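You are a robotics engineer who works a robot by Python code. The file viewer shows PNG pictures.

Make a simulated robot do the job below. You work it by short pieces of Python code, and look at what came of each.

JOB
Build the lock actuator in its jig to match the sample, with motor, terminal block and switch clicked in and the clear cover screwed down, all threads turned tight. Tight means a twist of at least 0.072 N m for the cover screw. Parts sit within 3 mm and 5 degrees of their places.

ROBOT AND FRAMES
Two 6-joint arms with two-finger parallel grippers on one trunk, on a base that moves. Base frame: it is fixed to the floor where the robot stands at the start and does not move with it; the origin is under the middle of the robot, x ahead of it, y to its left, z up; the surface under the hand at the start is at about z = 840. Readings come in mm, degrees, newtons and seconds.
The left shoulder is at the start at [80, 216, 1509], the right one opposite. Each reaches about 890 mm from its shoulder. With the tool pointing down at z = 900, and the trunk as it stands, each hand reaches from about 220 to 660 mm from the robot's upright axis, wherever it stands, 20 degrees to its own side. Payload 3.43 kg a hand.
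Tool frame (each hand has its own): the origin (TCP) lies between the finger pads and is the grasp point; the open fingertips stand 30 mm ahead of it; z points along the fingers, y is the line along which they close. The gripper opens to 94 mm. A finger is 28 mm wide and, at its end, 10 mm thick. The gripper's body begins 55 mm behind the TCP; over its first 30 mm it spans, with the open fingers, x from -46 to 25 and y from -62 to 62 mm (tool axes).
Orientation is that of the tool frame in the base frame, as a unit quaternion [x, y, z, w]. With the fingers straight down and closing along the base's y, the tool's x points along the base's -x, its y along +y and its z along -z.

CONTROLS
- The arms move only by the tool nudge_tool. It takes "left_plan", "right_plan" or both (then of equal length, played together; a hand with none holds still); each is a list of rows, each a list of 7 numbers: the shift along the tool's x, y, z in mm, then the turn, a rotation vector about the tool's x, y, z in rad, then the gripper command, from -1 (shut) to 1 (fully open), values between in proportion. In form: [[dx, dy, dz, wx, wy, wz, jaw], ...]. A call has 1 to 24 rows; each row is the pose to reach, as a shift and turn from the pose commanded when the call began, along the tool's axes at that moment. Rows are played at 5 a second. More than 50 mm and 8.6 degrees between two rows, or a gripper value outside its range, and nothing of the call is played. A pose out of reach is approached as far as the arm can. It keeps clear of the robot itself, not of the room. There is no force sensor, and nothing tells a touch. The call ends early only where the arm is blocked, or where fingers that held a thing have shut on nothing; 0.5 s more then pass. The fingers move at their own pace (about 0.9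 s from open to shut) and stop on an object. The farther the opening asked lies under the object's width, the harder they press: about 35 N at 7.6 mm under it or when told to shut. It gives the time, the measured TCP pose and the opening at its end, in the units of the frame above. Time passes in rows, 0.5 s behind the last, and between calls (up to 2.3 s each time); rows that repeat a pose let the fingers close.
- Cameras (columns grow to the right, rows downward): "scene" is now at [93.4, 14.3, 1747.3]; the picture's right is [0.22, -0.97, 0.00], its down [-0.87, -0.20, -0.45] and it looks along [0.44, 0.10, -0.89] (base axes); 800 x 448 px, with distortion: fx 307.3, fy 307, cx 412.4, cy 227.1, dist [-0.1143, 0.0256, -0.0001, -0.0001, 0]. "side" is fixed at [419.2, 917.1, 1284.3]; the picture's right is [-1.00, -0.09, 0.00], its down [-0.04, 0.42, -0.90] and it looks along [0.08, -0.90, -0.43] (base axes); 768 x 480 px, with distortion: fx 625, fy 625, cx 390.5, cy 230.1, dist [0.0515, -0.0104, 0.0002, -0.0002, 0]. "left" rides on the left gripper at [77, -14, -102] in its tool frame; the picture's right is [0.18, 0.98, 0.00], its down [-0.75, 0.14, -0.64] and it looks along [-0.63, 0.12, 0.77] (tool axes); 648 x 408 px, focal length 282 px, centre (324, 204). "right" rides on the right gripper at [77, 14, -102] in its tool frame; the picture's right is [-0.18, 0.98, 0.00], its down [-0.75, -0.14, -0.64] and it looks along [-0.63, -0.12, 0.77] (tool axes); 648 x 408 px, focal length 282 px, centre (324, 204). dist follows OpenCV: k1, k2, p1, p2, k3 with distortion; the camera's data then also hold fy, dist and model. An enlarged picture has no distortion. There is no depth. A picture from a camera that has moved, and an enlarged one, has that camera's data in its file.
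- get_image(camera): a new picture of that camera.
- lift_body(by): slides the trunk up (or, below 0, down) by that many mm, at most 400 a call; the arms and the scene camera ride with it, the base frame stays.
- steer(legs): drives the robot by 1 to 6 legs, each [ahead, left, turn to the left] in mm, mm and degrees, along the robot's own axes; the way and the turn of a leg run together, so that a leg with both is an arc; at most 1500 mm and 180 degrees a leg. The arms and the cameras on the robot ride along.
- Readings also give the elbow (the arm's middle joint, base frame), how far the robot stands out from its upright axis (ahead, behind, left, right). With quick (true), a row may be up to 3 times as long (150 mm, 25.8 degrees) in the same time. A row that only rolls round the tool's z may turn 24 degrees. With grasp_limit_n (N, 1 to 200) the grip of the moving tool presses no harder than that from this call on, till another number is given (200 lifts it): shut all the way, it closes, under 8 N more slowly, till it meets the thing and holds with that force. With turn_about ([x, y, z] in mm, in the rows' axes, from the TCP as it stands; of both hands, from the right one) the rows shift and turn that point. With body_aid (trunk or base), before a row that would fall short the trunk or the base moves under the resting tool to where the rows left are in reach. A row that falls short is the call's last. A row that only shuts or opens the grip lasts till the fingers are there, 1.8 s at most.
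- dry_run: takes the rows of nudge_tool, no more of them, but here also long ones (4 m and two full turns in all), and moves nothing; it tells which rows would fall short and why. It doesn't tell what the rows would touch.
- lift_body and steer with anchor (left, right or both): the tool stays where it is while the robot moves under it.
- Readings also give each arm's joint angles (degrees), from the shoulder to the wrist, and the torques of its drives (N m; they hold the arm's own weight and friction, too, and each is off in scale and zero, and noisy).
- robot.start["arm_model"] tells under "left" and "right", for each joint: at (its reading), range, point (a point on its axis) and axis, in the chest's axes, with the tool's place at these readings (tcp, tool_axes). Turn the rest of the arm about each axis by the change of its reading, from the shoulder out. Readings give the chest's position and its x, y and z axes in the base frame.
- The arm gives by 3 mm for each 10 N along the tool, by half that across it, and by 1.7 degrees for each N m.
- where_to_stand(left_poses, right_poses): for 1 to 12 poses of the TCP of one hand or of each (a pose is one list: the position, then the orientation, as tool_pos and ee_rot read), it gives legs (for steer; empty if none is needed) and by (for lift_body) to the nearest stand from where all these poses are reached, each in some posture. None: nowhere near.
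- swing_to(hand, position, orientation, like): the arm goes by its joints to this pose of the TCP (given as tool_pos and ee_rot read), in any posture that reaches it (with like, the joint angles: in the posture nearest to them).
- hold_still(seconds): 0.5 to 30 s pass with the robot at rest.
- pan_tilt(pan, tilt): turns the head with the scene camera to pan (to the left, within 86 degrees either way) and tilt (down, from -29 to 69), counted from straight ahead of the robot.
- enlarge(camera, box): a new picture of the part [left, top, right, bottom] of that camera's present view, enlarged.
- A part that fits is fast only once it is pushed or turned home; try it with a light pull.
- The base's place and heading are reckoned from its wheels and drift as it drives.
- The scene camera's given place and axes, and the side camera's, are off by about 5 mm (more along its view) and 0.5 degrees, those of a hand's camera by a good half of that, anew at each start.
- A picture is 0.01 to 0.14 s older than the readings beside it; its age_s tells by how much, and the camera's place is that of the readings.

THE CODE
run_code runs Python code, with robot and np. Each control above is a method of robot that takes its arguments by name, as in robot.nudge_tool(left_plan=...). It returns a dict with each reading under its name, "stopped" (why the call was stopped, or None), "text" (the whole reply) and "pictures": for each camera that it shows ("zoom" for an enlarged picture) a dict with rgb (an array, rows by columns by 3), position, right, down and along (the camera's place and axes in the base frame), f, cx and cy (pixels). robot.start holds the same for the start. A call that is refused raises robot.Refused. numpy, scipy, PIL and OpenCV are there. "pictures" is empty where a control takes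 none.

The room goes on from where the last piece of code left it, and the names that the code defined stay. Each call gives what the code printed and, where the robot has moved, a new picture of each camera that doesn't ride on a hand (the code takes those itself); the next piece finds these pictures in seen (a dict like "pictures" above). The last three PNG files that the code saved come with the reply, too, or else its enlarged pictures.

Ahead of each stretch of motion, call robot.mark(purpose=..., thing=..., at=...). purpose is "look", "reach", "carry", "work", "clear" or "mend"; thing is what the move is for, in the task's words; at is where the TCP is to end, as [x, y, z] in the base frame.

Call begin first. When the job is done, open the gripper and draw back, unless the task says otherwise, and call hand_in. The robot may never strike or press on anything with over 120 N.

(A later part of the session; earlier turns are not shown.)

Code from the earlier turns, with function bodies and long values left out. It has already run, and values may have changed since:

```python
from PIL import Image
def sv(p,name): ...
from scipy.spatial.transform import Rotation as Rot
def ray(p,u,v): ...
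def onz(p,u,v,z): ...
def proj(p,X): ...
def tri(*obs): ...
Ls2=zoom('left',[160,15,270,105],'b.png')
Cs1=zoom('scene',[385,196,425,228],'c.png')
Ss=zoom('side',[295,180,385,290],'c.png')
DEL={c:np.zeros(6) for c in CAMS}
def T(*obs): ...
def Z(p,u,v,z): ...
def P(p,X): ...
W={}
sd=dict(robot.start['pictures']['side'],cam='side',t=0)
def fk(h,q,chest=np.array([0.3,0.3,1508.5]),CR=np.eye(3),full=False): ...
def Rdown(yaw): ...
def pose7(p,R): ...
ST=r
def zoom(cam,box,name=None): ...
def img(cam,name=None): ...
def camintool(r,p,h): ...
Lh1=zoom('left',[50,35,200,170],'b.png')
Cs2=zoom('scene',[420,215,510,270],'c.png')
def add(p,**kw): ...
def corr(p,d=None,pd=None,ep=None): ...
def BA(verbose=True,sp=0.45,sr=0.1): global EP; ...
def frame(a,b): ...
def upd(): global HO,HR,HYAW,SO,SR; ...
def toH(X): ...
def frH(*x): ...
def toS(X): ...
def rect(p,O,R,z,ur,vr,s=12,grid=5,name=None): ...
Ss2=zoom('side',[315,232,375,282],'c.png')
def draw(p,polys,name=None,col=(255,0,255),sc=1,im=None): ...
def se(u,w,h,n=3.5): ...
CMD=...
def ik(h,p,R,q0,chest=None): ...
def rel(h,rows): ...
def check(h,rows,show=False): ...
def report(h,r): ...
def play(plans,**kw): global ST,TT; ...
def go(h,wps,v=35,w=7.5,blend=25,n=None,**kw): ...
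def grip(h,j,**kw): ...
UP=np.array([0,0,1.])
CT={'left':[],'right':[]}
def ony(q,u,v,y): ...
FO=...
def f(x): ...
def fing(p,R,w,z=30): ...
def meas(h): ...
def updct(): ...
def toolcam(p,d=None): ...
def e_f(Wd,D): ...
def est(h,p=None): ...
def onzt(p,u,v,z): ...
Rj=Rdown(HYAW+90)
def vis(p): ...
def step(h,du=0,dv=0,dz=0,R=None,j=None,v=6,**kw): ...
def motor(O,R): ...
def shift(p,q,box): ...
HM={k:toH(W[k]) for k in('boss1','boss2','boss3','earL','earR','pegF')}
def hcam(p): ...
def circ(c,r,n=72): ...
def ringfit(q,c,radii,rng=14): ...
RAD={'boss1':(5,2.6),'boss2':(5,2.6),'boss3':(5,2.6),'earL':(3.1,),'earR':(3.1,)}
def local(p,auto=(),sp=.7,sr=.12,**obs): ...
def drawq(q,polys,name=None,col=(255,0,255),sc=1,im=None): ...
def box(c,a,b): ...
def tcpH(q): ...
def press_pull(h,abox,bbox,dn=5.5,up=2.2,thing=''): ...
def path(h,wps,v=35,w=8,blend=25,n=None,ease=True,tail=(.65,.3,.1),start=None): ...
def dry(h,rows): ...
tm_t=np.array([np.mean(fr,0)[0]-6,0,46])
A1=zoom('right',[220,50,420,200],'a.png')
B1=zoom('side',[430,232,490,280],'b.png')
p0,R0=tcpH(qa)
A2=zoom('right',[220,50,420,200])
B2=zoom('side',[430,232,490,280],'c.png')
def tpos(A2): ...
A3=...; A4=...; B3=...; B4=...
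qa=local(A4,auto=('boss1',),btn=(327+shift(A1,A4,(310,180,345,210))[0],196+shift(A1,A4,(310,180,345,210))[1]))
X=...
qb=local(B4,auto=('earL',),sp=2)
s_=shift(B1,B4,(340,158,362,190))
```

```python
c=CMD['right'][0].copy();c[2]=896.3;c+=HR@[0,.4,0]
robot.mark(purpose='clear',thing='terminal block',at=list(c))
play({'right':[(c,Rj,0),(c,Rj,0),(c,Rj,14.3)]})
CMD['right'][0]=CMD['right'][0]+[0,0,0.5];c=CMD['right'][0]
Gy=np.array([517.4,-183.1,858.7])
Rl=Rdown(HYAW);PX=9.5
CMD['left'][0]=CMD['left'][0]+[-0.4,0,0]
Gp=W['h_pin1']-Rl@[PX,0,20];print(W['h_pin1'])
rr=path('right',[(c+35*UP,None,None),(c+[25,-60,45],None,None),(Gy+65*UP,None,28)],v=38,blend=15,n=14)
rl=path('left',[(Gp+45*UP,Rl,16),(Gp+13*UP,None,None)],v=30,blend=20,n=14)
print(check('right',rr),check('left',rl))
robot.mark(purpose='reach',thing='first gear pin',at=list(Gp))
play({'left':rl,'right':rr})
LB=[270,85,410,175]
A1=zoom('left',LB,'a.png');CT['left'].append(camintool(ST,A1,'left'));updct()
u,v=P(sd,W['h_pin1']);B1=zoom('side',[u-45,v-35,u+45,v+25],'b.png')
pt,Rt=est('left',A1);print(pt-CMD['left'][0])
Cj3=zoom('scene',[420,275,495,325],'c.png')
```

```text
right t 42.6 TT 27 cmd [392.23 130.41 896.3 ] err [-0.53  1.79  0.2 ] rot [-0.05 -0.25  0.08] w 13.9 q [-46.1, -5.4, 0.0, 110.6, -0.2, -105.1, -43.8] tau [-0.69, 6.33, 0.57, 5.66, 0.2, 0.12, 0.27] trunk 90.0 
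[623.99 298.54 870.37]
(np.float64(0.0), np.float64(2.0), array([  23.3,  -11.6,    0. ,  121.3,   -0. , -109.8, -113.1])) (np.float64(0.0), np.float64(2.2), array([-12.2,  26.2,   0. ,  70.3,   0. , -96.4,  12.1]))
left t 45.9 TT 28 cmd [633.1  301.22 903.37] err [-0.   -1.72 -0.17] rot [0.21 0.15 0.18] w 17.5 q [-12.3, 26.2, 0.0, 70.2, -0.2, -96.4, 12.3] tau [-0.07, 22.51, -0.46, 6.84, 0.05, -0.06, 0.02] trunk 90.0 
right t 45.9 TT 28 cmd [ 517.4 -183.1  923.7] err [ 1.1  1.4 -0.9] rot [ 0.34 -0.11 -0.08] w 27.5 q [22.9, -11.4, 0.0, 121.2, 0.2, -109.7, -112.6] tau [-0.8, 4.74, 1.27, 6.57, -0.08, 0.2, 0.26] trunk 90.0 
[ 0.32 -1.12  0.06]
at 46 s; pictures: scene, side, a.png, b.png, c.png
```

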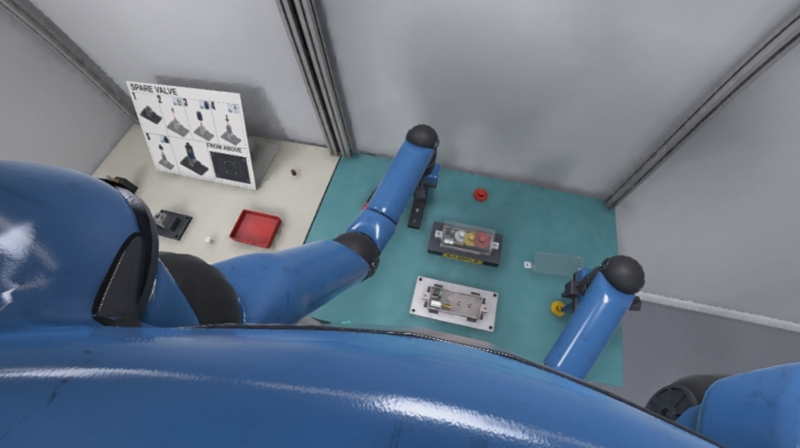

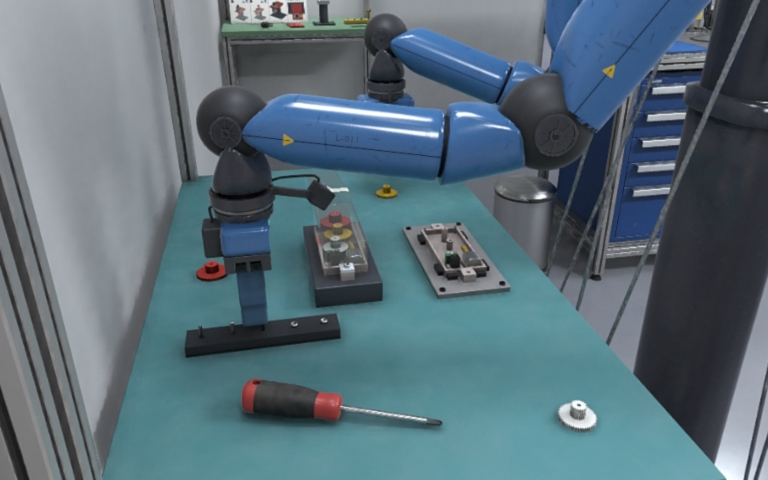

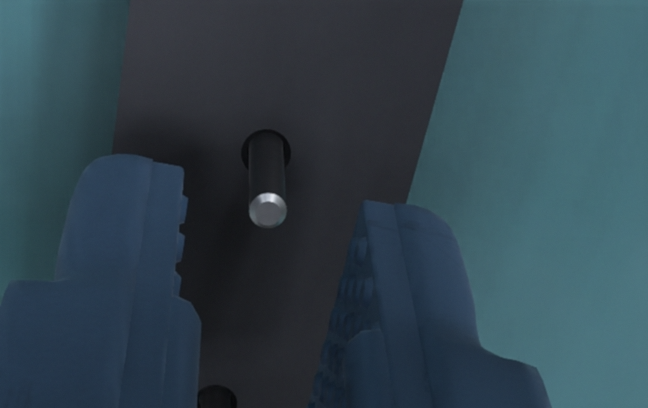

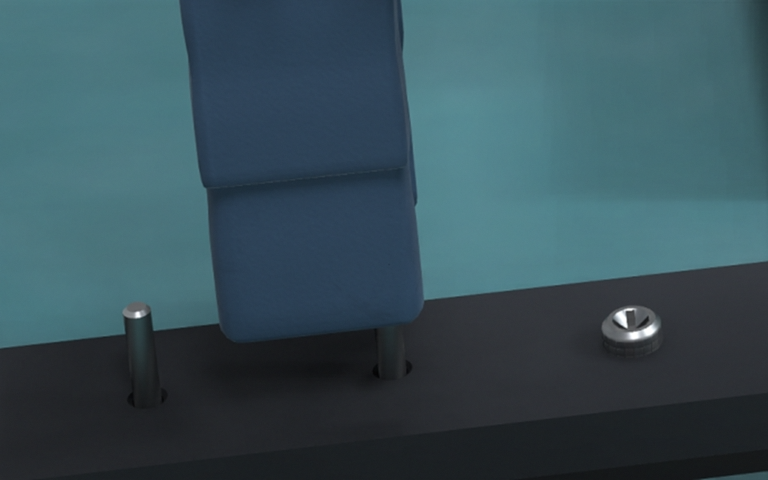

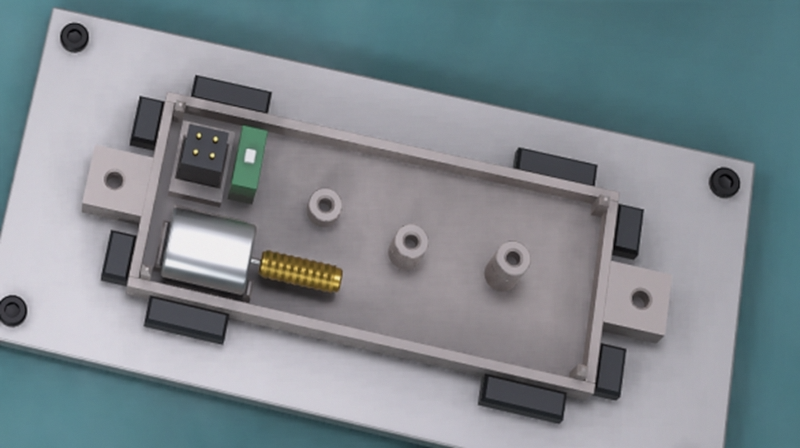

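```python
FO['left']+=[(A1,-1,17.5,1,183,166.5),(A1,1,17.5,1,363,199)]
add(A1,h_pin1=(268,211.5),h_hole1=(266.3,153));add(B1,h_hole1=(392,369),h_hole2=(147.5,398),h_pin2=(137,307));add(Lh1,h_hole1=(306,208),h_hole2=(342,333.5))
BA(False)
for k in('h_pin1','h_hole1','h_pin2','h_hole2','h_pin3','h_scrA','h_scrB','earL','earR'): print(k,W[k])
upd();HM.update({k:toH(W[k]) for k in('boss1','boss2','boss3','earL','earR','pegF')});print(HM,HO,HYAW)
pt,Rt=vis(A1);print(pt-CMD['left'][0],Rt.T@(W['h_pin1']-pt),Rt.T@(W['h_hole1']-pt),e_f(W,DEL))
def hoff(p,keys=RAD):
    q0=hcam(p);o=np.array([onz(q0,*ringfit(q0,HM[k],RAD[k],8)[0],HM[k][2])-HM[k] for k in keys]);print(o[:,:2].T);return np.median(o,0)
HOFF=hoff(Cj3)
```

```text
cost 50.0 {'scene': array([-0.52,  2.54,  3.43, -0.27, -0.39,  0.19]), 'side': array([ 1.83,  1.69, -2.3 ,  0.12,  0.25,  0.08]), 'left': array([ 0.5 ,  1.75,  7.96, -0.27,  0.06, -0.08]), 'right': array([-2.21, -2.17,  2.47,  0.03,  0.07,  0.22])} EP [-0.32  0.3  -0.29]
h_pin1 [623.94 298.31 870.7 ]
h_hole1 [624.09 298.43 854.91]
h_pin2 [658.39 308.66 870.66]
h_hole2 [658.59 308.74 854.76]
h_pin3 [692.8  319.1  870.64]
h_scrA [555.02 277.44 858.5 ]
h_scrB [589.65 287.87 858.42]
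earL [374.71 144.86 860.68]
earR [419.22  -6.87 860.6 ]
{'boss1': array([-15.96,   7.16,  -1.13]), 'boss2': array([10.16,  0.02,  6.94]), 'boss3': array([38.89, -0.  , 13.89]), 'earL': array([-79.06,  -0.  ,   0.04]), 'earR': array([79.06, -0.  , -0.04]), 'pegF': array([-41.06,  18.2 ,  -3.05]), 'btn': array([-41.1,  13.1,  12. ]), 'postN': array([-64., -25.,   6.]), 'postF': array([-64. ,  25.3,   6. ])} [396.96  69.   860.64] 16.352107684204874
[-0.06 -0.59  0.03] [ 9.36  0.22 32.71] [ 9.17  0.21 48.5 ] [-0.86 -0.65  1.09  0.74  0.18  0.52 -0.15 -0.66  0.06  0.24 -0.04 -0.55
 -0.13 -1.04  0.38  2.79 -0.33 -0.   -1.22 -0.23  0.51 -0.07  0.92 -0.11]
[[ 0.19  0.05  0.33 -0.13  0.38]
 [-0.02  0.07  0.14  0.03  0.27]]
at 46 s; pictures: none, as the robot has not moved
```

```python
step('left',0,0,-12.7,j=14,v=6)
grip('left',0)
A2=zoom('left',LB,'c.png');pt,Rt=est('left',A2);print(pt-CMD['left'][0],Rt.T@(W['h_pin1']-pt));CT['left'].append(camintool(ST,A2,'left'))
pin_top=pt[2]-W['h_pin1'][2]
Tp=frH(*(HM['boss1']+HOFF))-Rl@[9.2,0,46]
robot.mark(purpose='carry',thing='first gear pin',at=list(Tp-9*UP))
c=CMD['left'][0]
rows=path('left',[(c+14*UP,None,None)],v=6,blend=0)
rows+=path('left',[(c+45*UP,None,None),([470,220,940],None,None),(Tp+32*UP,None,None),(Tp+7*UP,None,None)],v=33,blend=15,start=rows[-1])
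print(check('left',rows))
if dry('left',rows):
    play({'left':rows})
    LA=[230,55,430,195];SB=[420,215,490,280]
    A1=zoom('left',LA,'a.png');B1=zoom('side',SB,'b.png');CT['left'].append(camintool(ST,A1,'left'));updct()
    pt,Rt=est('left',A1);print(pt-CMD['left'][0])
```

```text
left t 47.2 TT 29 cmd [633.1  301.22 890.67] err [ 1.2  -0.82 -0.17] rot [0.21 0.15 0.18] w 14.5 q [-12.3, 26.3, 0.0, 67.7, -0.2, -94.1, 12.3] tau [-0.58, 22.88, -0.41, 6.59, 0.02, -0.03, 0.11] trunk 90.0 
left t 47.9 TT 30 cmd [633.1  301.22 890.67] err [ 1.3  -0.82 -0.47] rot [0.21 0.15 0.18] w 2.3 q [-12.3, 26.4, 0.0, 67.6, -0.2, -94.0, 12.3] tau [-0.16, 23.59, -0.3, 6.51, 0.02, 0.02, 0.04] trunk 90.0 
[ 0.53 -0.4  -0.49] [10.01  0.29 19.48]
(np.float64(0.0), np.float64(2.3), array([ -47.8,   -2.4,    0. ,  110.4,    0. , -107.9,   47.7]))
every row is in reach
left t 52.0 TT 31 cmd [408.29  88.76 912.51] err [-0.79  0.14 -1.61] rot [0.19 0.26 0.18] w 2.3 q [-47.7, -2.4, 0.0, 110.2, -0.1, -108.1, 47.7] tau [0.33, 10.07, -0.43, 6.68, 0.07, 0.12, -0.03] trunk 90.0 
[-0.58 -0.01 -1.21]
at 52 s; pictures: scene, side, c.png, a.png, b.png
```

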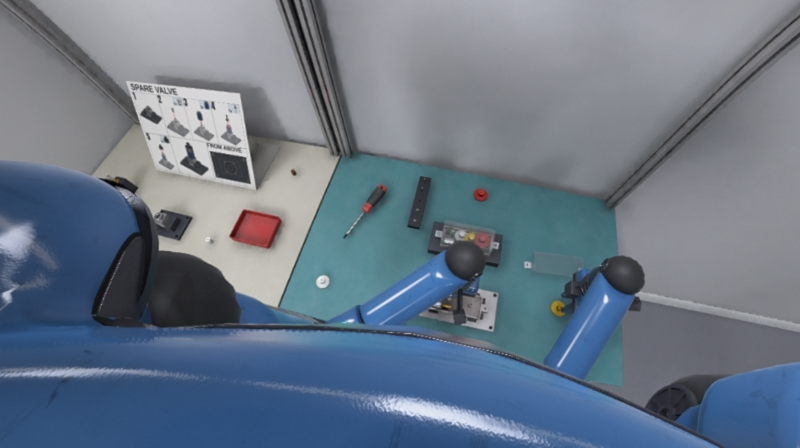

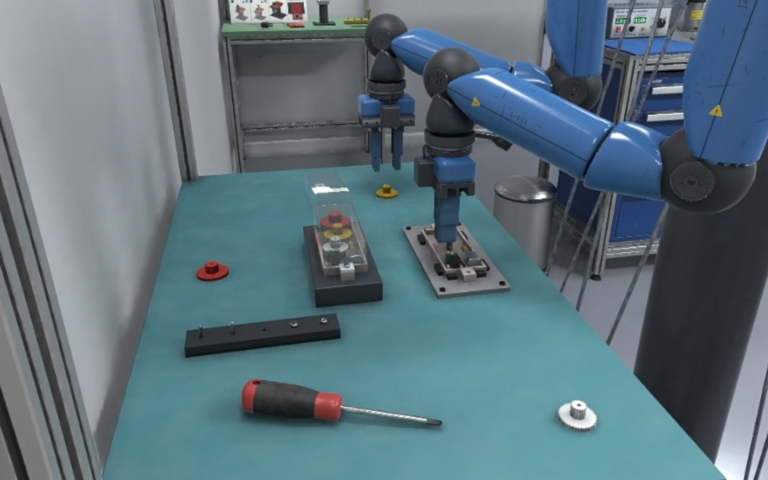

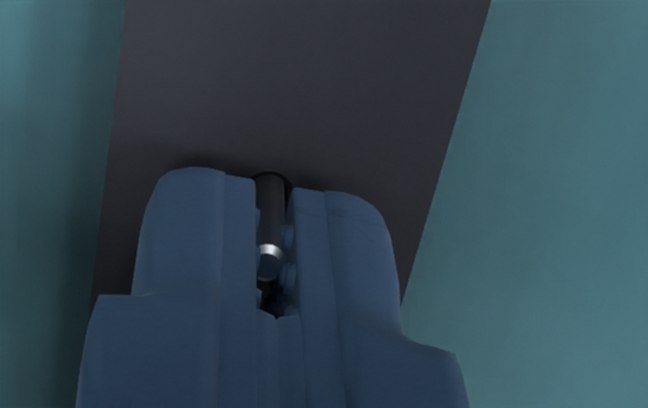

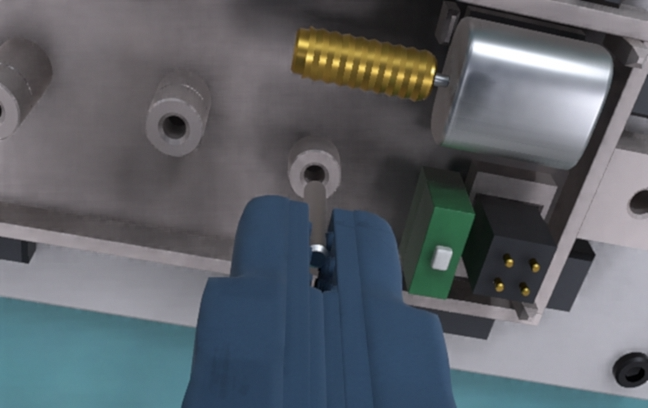

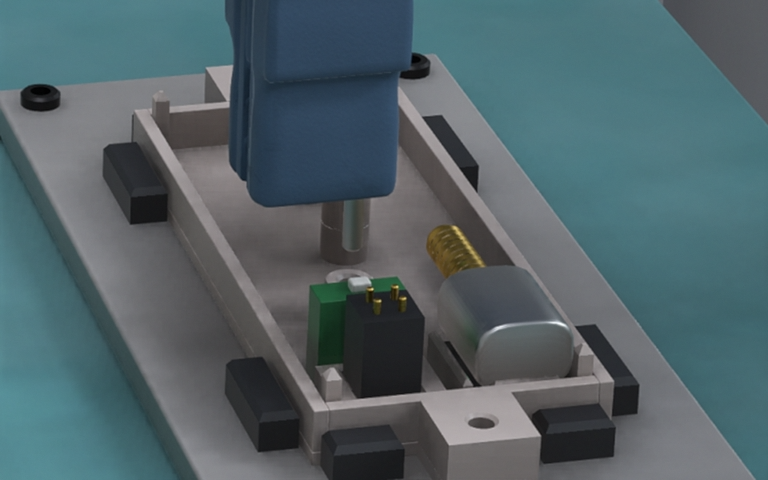

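```python
HM['btn']=np.array([-41.1,13.1,11.6])
qa=local(A1,auto=('boss2',),btn=(441.5,259),postN=(639,58),postF=(527,317));qb=local(B1,auto=('earL',))
def same(q,p):
    """apply the refined pose q to another zoom p of the same camera"""
    r=dict(p)
    for k in('position','right','down','along'): r[k]=q[k]
    return r
LZ=[295,105,385,162];SZ=[432,232,472,257]
za=same(qa,zoom('left',LZ));zb=same(qb,zoom('side',SZ))
p0,R0=tcpH(qa);print(p0,Rot.from_matrix(R0@(HR.T@Rl).T).as_rotvec(degrees=True))
def pinw(X,ax=UP,L=25): return [circ(X+.6*ax,1.6),circ(X,1.0),circ(X+L*ax,1.0)]
X=p0+R0@[9.9,0,44.5];print(X)
a=drawq(za,pinw(X)+[circ(HM['boss1'],4.8),circ(HM['boss1'],2.6)]);b=drawq(zb,pinw(X)+[circ(HM['boss1'],4.8)])
Image.fromarray(np.hstack([a,za['rgb']])).save('a.png');Image.fromarray(np.hstack([b,zb['rgb']])).save('b.png')
```

```text
local left [-0.04 -0.02  0.79  0.02  0.12 -0.16] res [-0.01 -0.55 -0.5   1.73  1.84 -0.01 -1.01 -1.21] {'boss2': [173.5, 129.4]}
 local side [ 0.24  0.35  0.2  -0.   -0.    0.  ] res [-0.07 -0.05] {'earL': [482.7, 421.0]}
[-15.74  16.21  52.01] [-0.03  0.34  0.  ]
[-16.     6.29   7.51]
at 52 s; pictures: a.png, b.png
```

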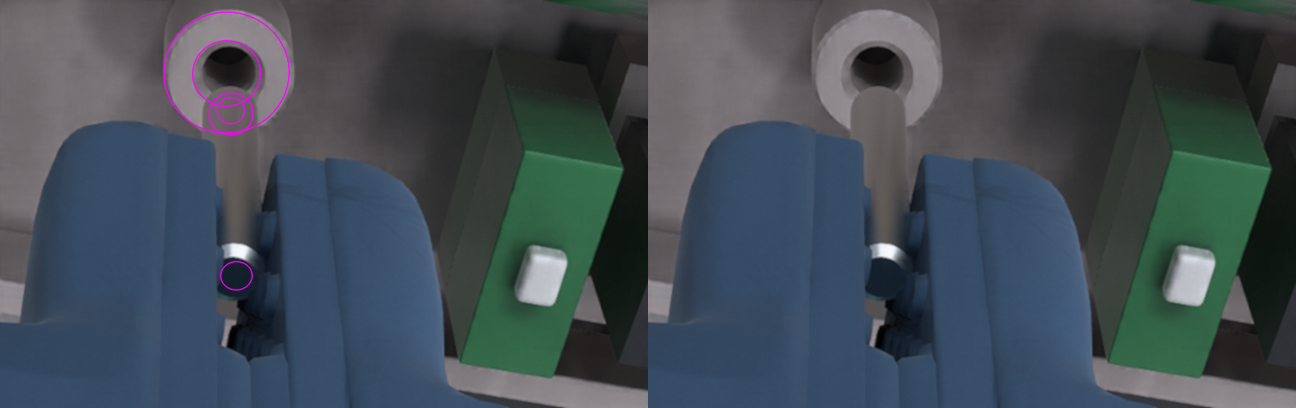

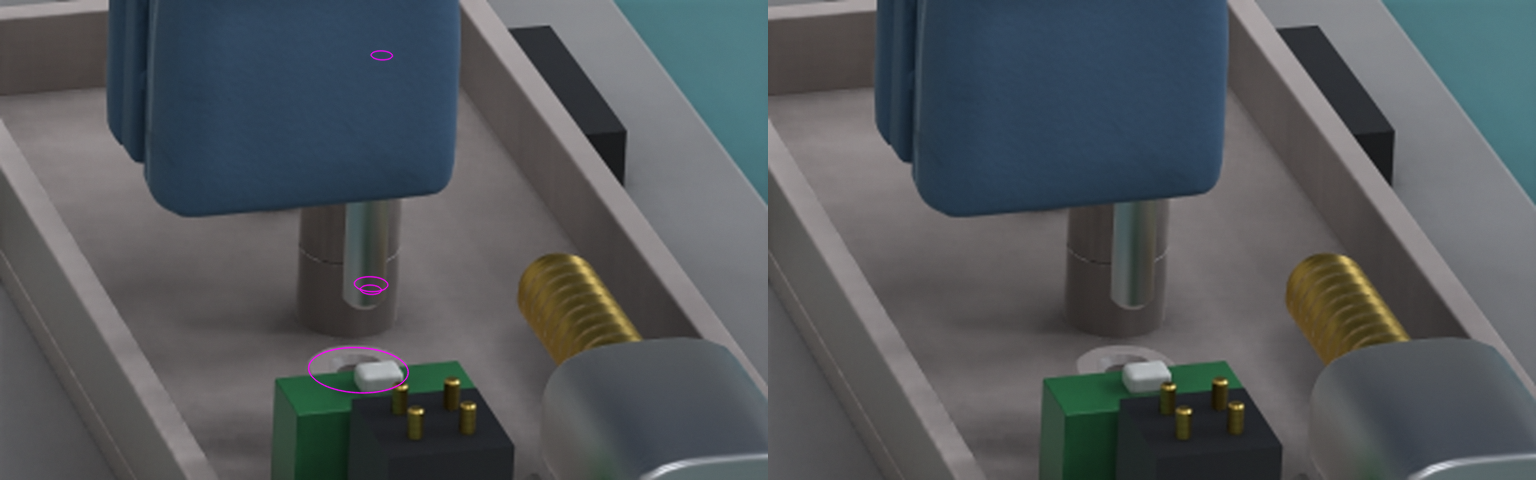

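```python
def nud(q,X,uv):
    """shift camera q sideways so X projects at uv"""
    r=dict(q);e=np.array(uv)-proj(q,X);d=(np.array(X)-q['position'])@q['along']
    r['position']=q['position']-(e[0]*q['right']+e[1]*q['down'])*d/q['f'];print('  nud',e);return r
uv,_=ringfit(za,HM['boss1'],RAD['boss1'],5);za2=nud(za,HM['boss1'],uv)
zb2=nud(zb,HM['boss1'],(356.5,368.5))
X,e=tri((za2,231,113),(zb2,364,297));print(X,e,X-HM['boss1'],R0.T@(X-p0))
print('top',onz(za2,237,275.5,p0[2]-19.5))
```

```text
nud [ 3.8 -0.8]
  nud [-1.88 -1.63]
[-15.91   6.84   6.62] [0.12, 0.12] [ 0.05 -0.32  7.75] [ 9.35 -0.1  45.39]
top [-15.76   6.39  32.51]
at 52 s; pictures: none, as the robot has not moved
```

```python
def lpos(A,ref,auto=('boss2',),btn=(441.5,259),bb=(420,240,462,280)):
    s_=shift(ref,A,bb);q=local(A,auto=auto,btn=(btn[0]+s_[0],btn[1]+s_[1]));return tcpH(q)
pin_t=np.array([9.35,-.1,46.1]);pr=lpos(A1,A1);base=pr[0]+pr[1]@pin_t
step('left',0,.25,-10,v=3)
A2=zoom('left',LA,'a.png');B2=zoom('side',SZ,'b.png')
pr=lpos(A2,A1);print(pr[0]+pr[1]@pin_t-base,'pin in hand',shift(A1,A2,(308,235,330,270)))
```

```text
local left [-0.02 -0.17  0.85  0.02  0.04 -0.05] res [ 0.23  0.6  -0.21 -0.48] {'boss2': [173.5, 129.4]}
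left t 53.2 TT 32 cmd [408.53  88.83 902.51] err [ 0.87 -0.93  0.79] rot [0.19 0.26 0.18] w 2.3 q [-47.7, -2.4, 0.0, 108.7, -0.2, -106.6, 47.7] tau [-1.2, 9.51, -0.4, 4.54, 0.28, 0.63, 0.13] trunk 90.0 
 local left [-0.35 -0.52 -0.03 -0.03  0.06 -0.06] res [-0.12  0.47  0.18 -0.49] {'boss2': [168.8, 144.6]}
[ 0.19  0.47 -8.06] pin in hand [ 0.06 -0.01  1.  ]
at 53 s; pictures: scene, side, a.png, b.png
```

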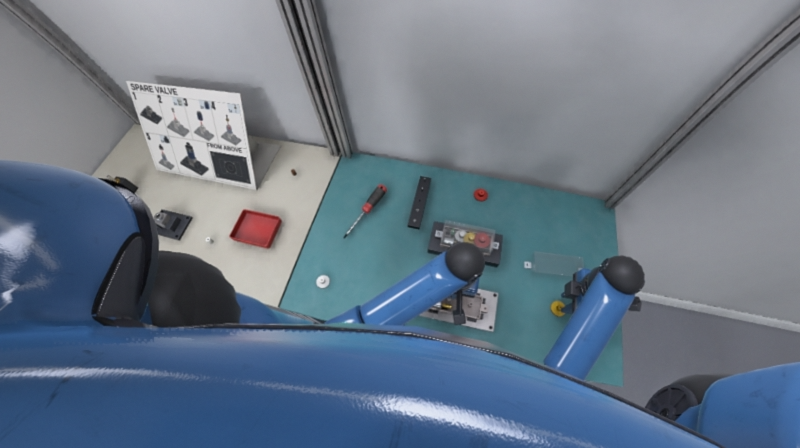

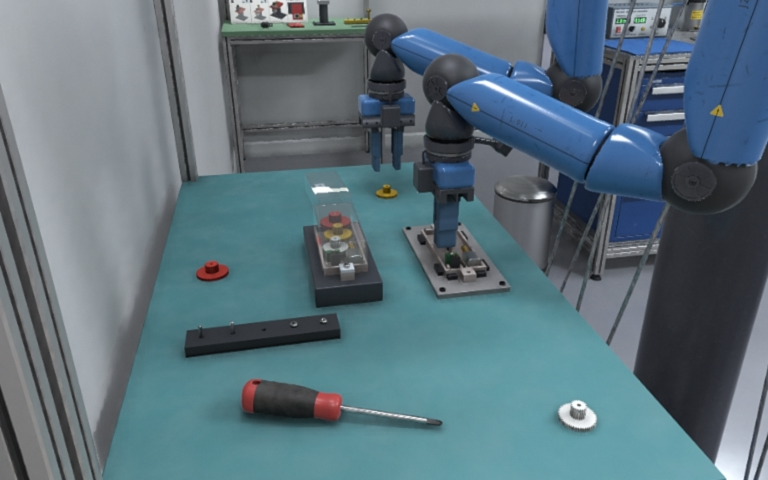

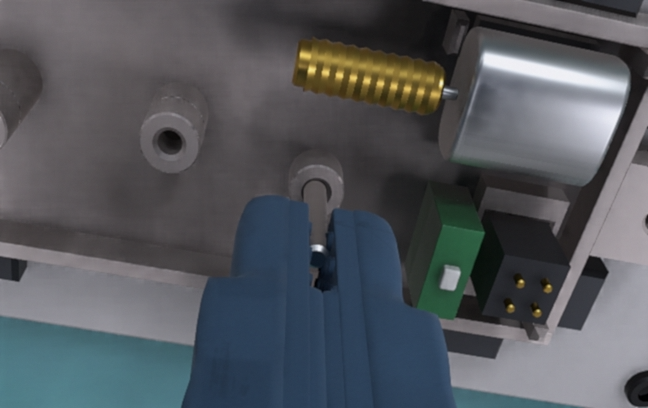

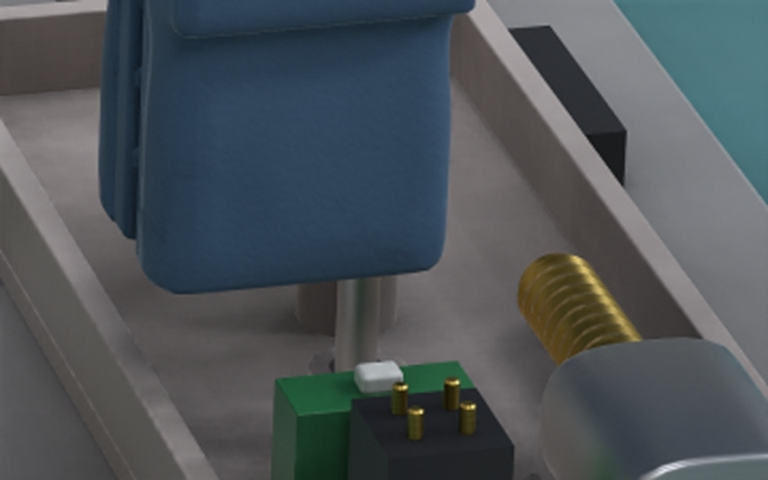

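```python
robot.mark(purpose='work',thing='first gear pin',at=list(CMD['left'][0]-6*UP))
step('left',0,0,-6,v=3)
A2=zoom('left',LA,'a.png');B2=zoom('side',SZ,'b.png')
pr=lpos(A2,A1);print(pr[0]+pr[1]@pin_t-base,'pin in hand',shift(A1,A2,(308,235,330,270)))
```

```text
left t 54.1 TT 33 cmd [408.53  88.83 896.51] err [ 0.27 -0.83  0.59] rot [0.21 0.15 0.06] w 2.3 q [-47.7, -2.7, 0.0, 107.8, -0.2, -105.3, 47.8] tau [0.35, 9.8, -0.6, 4.87, 0.19, 0.24, -0.01] trunk 90.0 
 local left [-0.84 -0.11 -0.5  -0.02  0.06  0.01] res [-0.18 -0.    0.3  -0.04] {'boss2': [162.3, 161.0]}
[  0.05   0.35 -14.79] pin in hand [ 0.03 -0.02  1.  ]
at 54 s; pictures: scene, side, a.png, b.png
```

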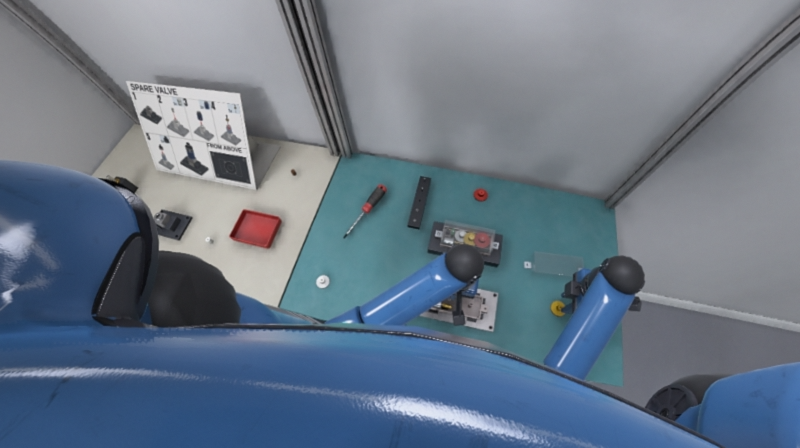

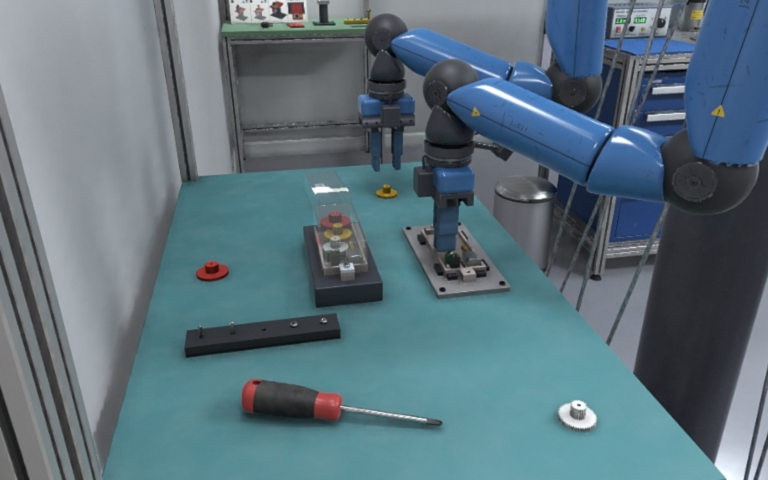

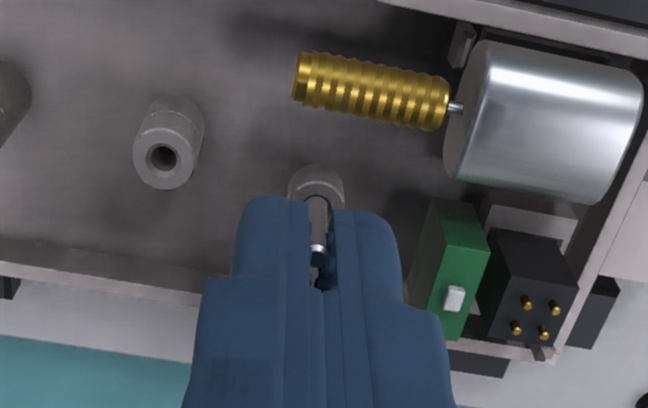

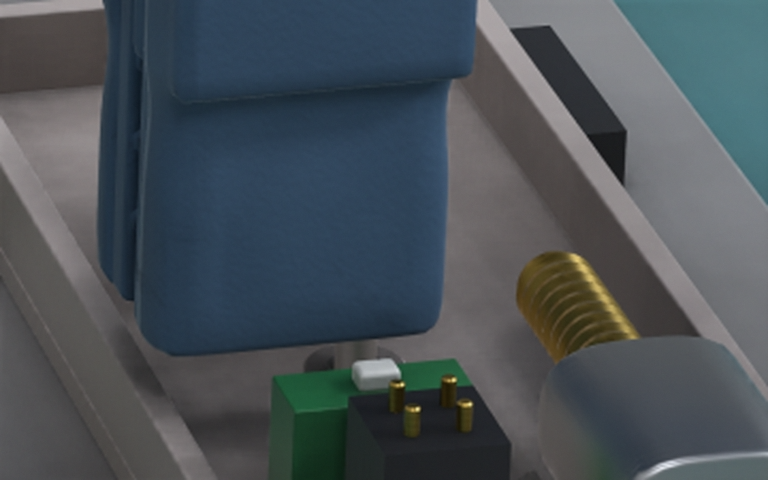

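```python
step('left',0,0,-6.5,v=3)
A3=zoom('left',LA);B3=zoom('side',SB,'a.png')
pr=lpos(A3,A1);d=pr[0]+pr[1]@pin_t-base;print(d,'top',32.5+d[2],'pin in hand',shift(A1,A3,(308,235,330,270)))
over=est('left',A3)[0][2]-CMD['left'][0][2];print('over',over)
if over>3:
    zseat=CMD['left'][0][2]+over
    step('left',0,0,over+2.6,v=5)
    A4=zoom('left',LA);B4=zoom('side',SB,'b.png')
    print('hand boss2',shift(A3,A4,(125,130,195,200)),'| side ear',shift(B3,B4,(450,400,520,440)),'finger',shift(B3,B4,(380,120,425,180)),'far',shift(B3,B4,(130,85,190,130)))
```

```text
left t 55.0 TT 34 cmd [408.53  88.83 890.01] err [ 0.37 -0.93  6.89] rot [0.19 0.26 0.06] w 2.3 q [-47.7, -2.5, 0.0, 107.5, -0.1, -105.2, 47.7] tau [-0.65, 4.51, -0.61, 0.8, 0.32, 0.9, 0.0] trunk 90.0 
 local left [-0.87 -0.12 -0.51 -0.02  0.06  0.01] res [-0.16 -0.04  0.29 -0.01] {'boss2': [162.6, 161.2]}
[  0.13   0.39 -15.01] top 17.48846796402176 pin in hand [ 0.03 -0.01  1.  ]
over 7.488967271567503
left t 56.1 TT 35 cmd [408.53  88.83 900.1 ] err [-0.53 -0.13  0.1 ] rot [0.44 0.18 0.06] w 2.3 q [-47.8, -2.5, 0.0, 108.1, -0.2, -105.9, 47.8] tau [-0.79, 12.56, -0.49, 6.73, 0.22, 0.34, 0.04] trunk 90.0 
hand boss2 [ 1.81 -5.83  0.98] | side ear [-0.12 -0.1   1.  ] finger [-1.31 -1.5   0.95] far [-0.07 -0.05  1.  ]
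at 56 s; pictures: scene, side, a.png, b.png
```

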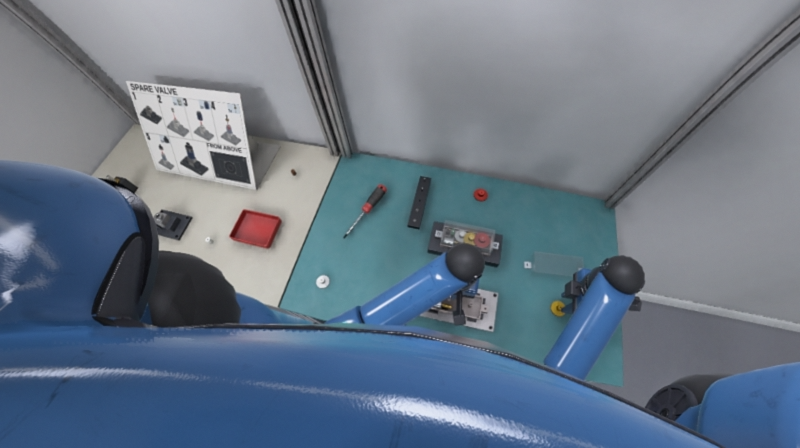

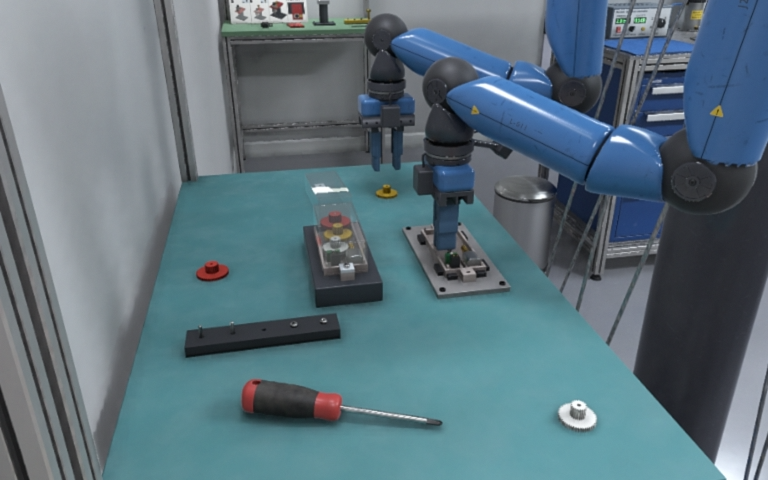

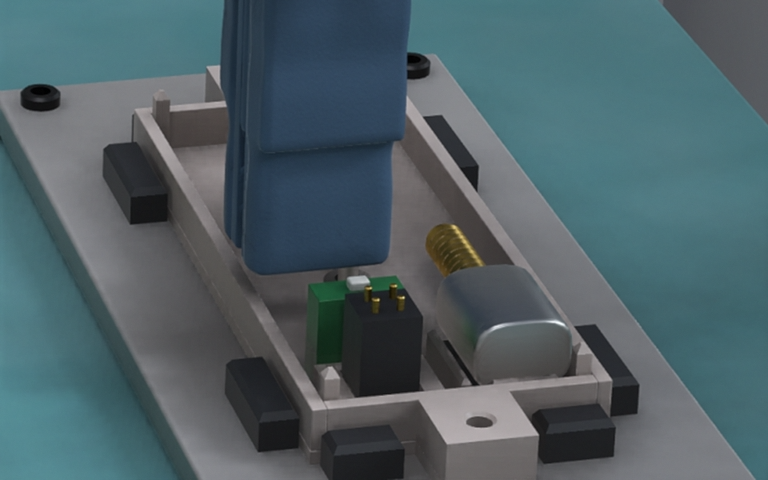

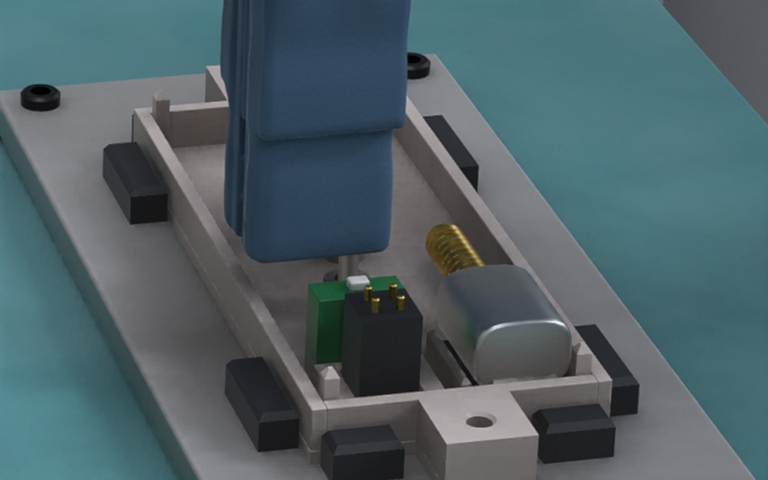

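```python
c=CMD['left'][0].copy();c[2]=zseat-2
robot.mark(purpose='work',thing='first gear pin',at=list(c))
play({'left':[(c+2*UP,Rl,0),(c,Rl,0),(c,Rl,0),(c,Rl,12.5)]})
Gp=W['h_pin2']-Rl@[PX,0,20]+[-0.3,0.3,0]
robot.mark(purpose='reach',thing='second gear pin',at=list(Gp))
go('left',[(c+30*UP,None,None),([470,225,938],None,14),(Gp+38*UP,None,None),(Gp,None,None)],v=36,blend=15)
A2=zoom('left',LB,'a.png');pt,Rt=est('left',A2);print(pt-CMD['left'][0],Rt.T@(W['h_pin2']-pt));CT['left'].append(camintool(ST,A2,'left'))
B2=zoom('side',SB,'b.png');Cj3=zoom('scene',[420,275,495,325],'c.png');HOFF=hoff(Cj3,('boss2','boss3','earL','earR'))
```

```text
left t 57.4 TT 36 cmd [408.53  88.83 895.5 ] err [ 0.17 -0.53 -0.  ] rot [0.23 0.03 0.18] w 12.5 q [-47.8, -2.6, 0.0, 107.5, -0.1, -105.0, 47.8] tau [-0.08, 9.96, -0.48, 6.65, 0.07, 0.06, 0.03] trunk 90.0 
left t 60.8 TT 37 cmd [667.21 311.64 890.66] err [-0.11 -1.14 -0.26] rot [0.23 0.03 0.18] w 12.5 q [-11.3, 33.5, 0.0, 55.8, -0.2, -89.3, 11.4] tau [-0.23, 25.31, -0.34, 6.5, 0.04, -0.04, 0.04] trunk 90.0 
[-0.22 -0.22  0.31] [ 9.01 -0.3  20.31]
[[0.62 0.86 0.46 0.86]
 [0.2  0.14 0.42 0.14]]
at 61 s; pictures: scene, side, a.png, b.png, c.png
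```

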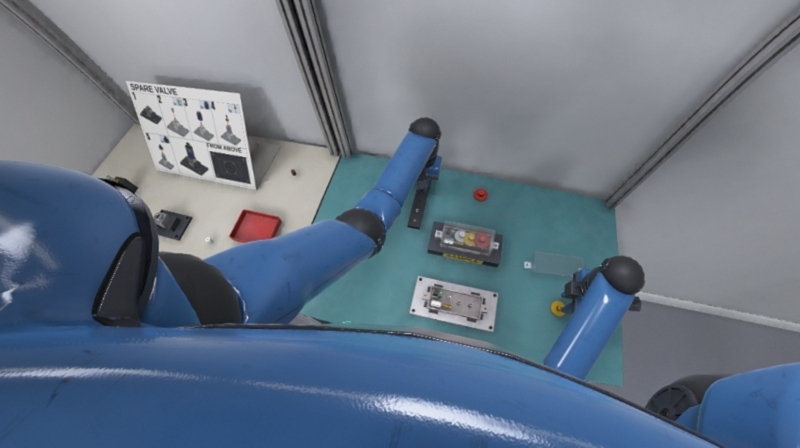

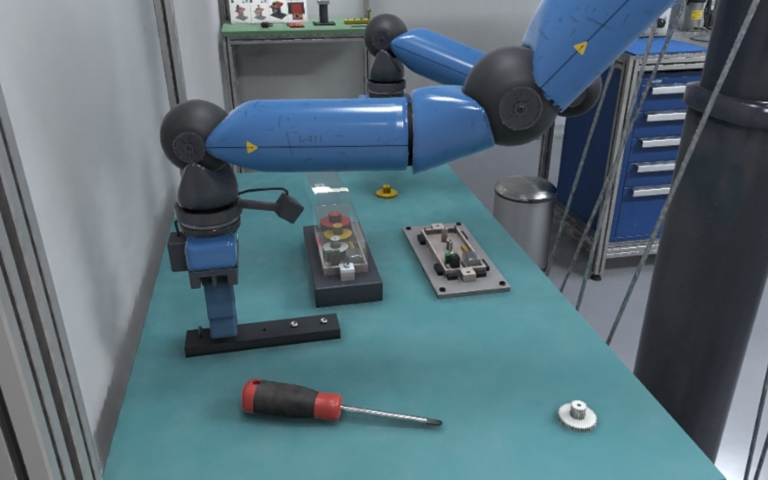

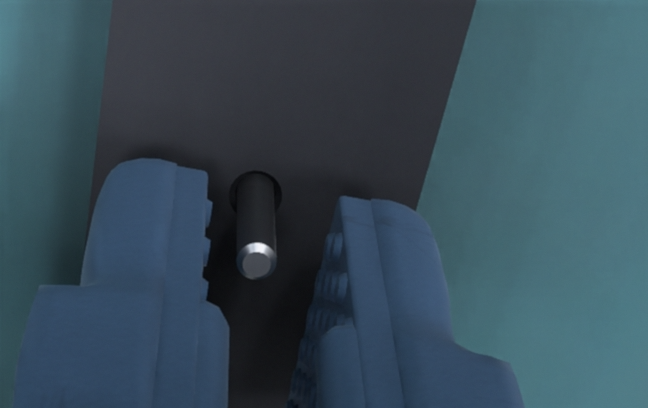

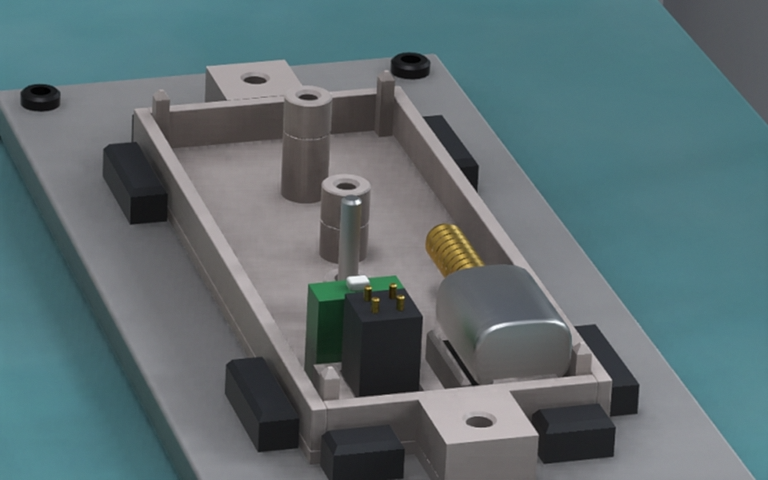

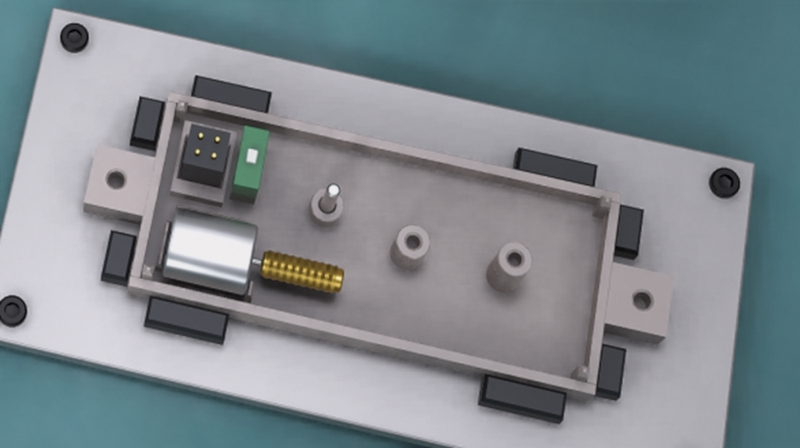

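```python
print('pin1 top',toH(T((B2,351,199),(Cj3,334.5,190))[0])-HOFF)
pp=onzt(A2,256.5,264,20.3);print(pp,onzt(A2,256,195,36.1))
c=CMD['left'][0]+Rl@[0,pp[1]*.9,0]
play({'left':[(c,Rl,12.5),(c,Rl,0)]})
def carry_pin(k,name):
    global A1,B1,Tp
    Tp=frH(*(HM[k]+HOFF))-Rl@[9.2,0,46.3]
    robot.mark(purpose='carry',thing=name,at=list(Tp-8*UP))
    c=CMD['left'][0]
    rows=path('left',[(c+14*UP,None,None)],v=6,blend=0)
    top=Tp.copy();top[2]=946
    rows+=path('left',[(c+48*UP,None,None),([475,225,946],None,None),(top,None,None),(Tp+4*UP,None,None)],v=34,blend=10,start=rows[-1])
    print(check('left',rows))
    play({'left':rows})
    A1=zoom('left',LA,'a.png');B1=zoom('side',SB,'b.png');CT['left'].append(camintool(ST,A1,'left'));updct()
    pt,Rt=est('left',A1);print(pt-CMD['left'][0])
carry_pin('boss2','second gear pin')
za=zoom('left',LZ);u,v=P(sd,frH(*HM['boss2']));zb=zoom('side',[u-20,v-14,u+20,v+11])
def pair(a,b,name): 
    H_=max(a.shape[0],b.shape[0]);Image.fromarray(np.hstack([np.pad(x,((0,H_-x.shape[0]),(0,0),(0,0))) for x in(a,b)])).save(name)
pair(za['rgb'],zb['rgb'],'c.png')
```

```text
pin1 top [-15.89   7.14  16.63]
[ 9.42 -0.99 20.3 ] [ 9.45 -1.   36.1 ]
left t 61.8 TT 38 cmd [667.46 310.78 890.66] err [-1.26  1.32 -0.16] rot [0.23 0.03 0.18] w 2.7 q [-11.5, 33.4, 0.0, 55.9, -0.2, -89.4, 11.5] tau [-0.18, 26.03, -0.16, 6.3, 0.04, 0.05, 0.03] trunk 90.0 
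(np.float64(0.0), np.float64(1.1), array([ -51.6,    0.2,    0. ,  108.5,    0. , -108.7,   51.4]))
left t 66.1 TT 39 cmd [409.04  61.18 917.88] err [ 1.26  0.22 -0.98] rot [0.1  0.13 0.18] w 2.7 q [-51.4, 0.4, 0.0, 108.3, -0.1, -108.8, 51.4] tau [-0.49, 11.35, -0.52, 6.66, 0.1, 0.14, 0.09] trunk 90.0 
[ 1.35 -0.34 -0.49]
at 66 s; pictures: scene, side, a.png, b.png, c.png
```

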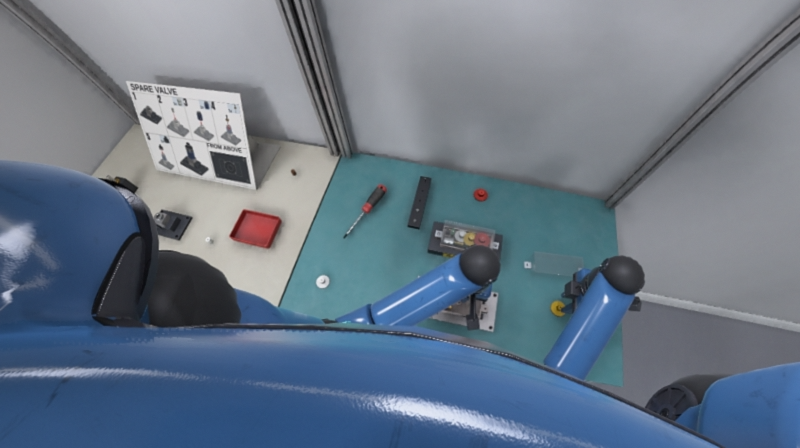

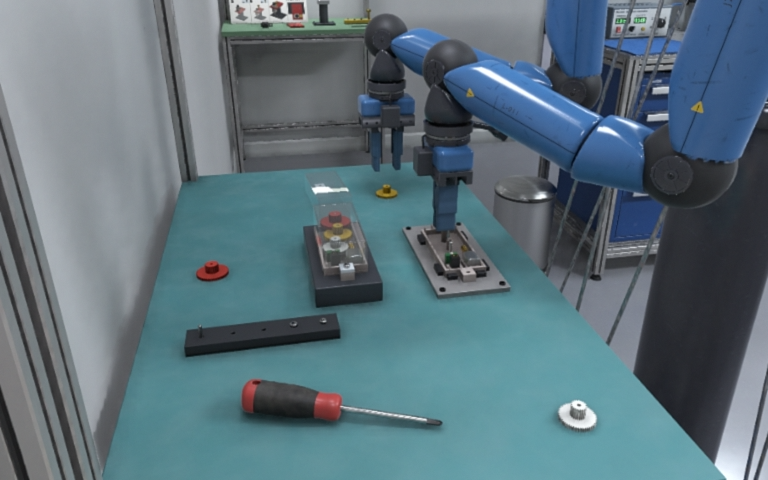

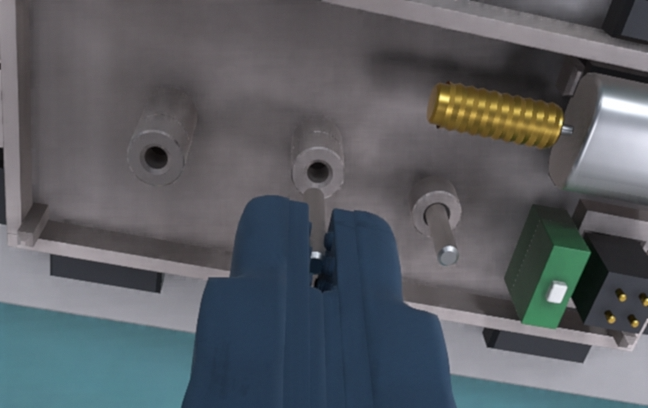

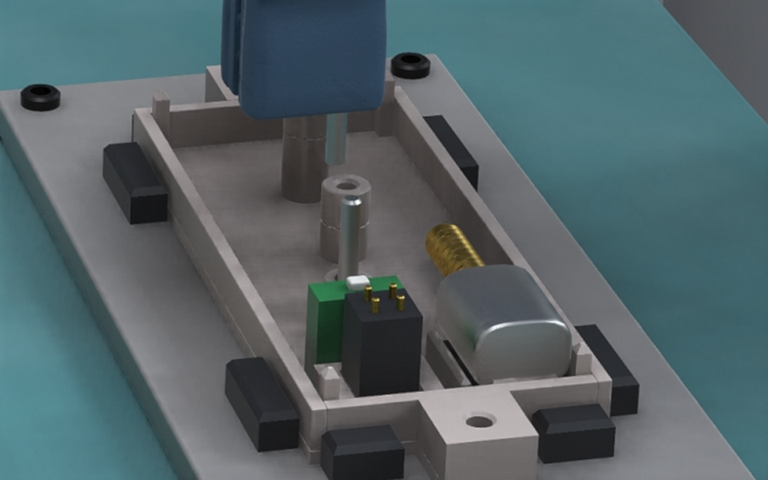

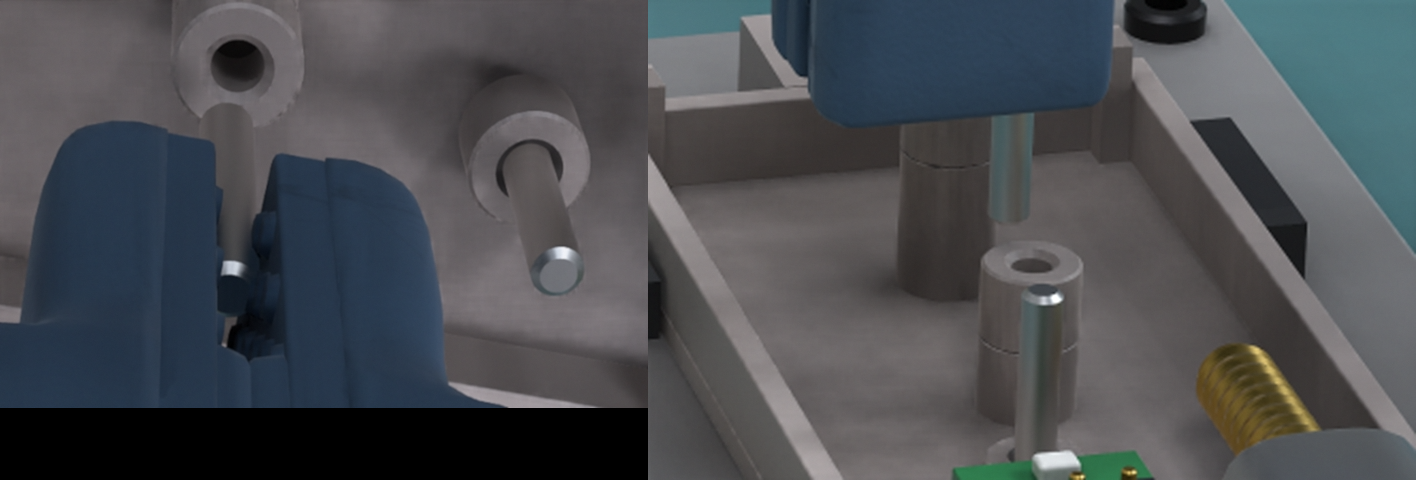

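```python
def tipoff(za,zb,k,ua,ub,ba=None,bb=None):
    qa=hcam(za);qb=hcam(zb)
    qa=nud(qa,HM[k],ringfit(qa,HM[k],RAD[k],22)[0] if ba is None else ba);qb=nud(qb,HM[k],ringfit(qb,HM[k],RAD[k],14)[0] if bb is None else bb)
    X,e=tri((qa,*ua),(qb,*ub));p0,R0=tcpH(qa);print('off',X-HM[k],e,'in tool',R0.T@(X-p0),'boss px',proj(qa,HM[k]),proj(qb,HM[k]))
    return X-HM[k]
o=tipoff(za,zb,'boss2',(227,129),(361.5,212))
step('left',-o[0]*.8,-o[1]*.75,-(o[2]-.7-.8),v=3)
za2=zoom('left',LZ);zb2=zoom('side',[u-20,v-14,u+20,v+11]);pair(za2['rgb'],zb2['rgb'],'c.png')
```

```text
nud [-13.4   0.6]
  nud [ 0.8 -1.4]
off [0.66 2.35 5.29] [0.02, 0.02] in tool [ 8.04  0.21 45.06] boss px [240.69  71.76] [384.31 261.01]
left t 66.8 TT 40 cmd [407.21  61.19 914.09] err [-0.31 -1.09 -0.59] rot [0.23 0.03 0.18] w 2.7 q [-51.7, 0.0, 0.0, 108.0, -0.2, -108.1, 51.7] tau [-0.13, 11.23, -0.18, 6.68, 0.06, 0.12, 0.08] trunk 90.0
at 67 s; pictures: scene, side, c.png
```

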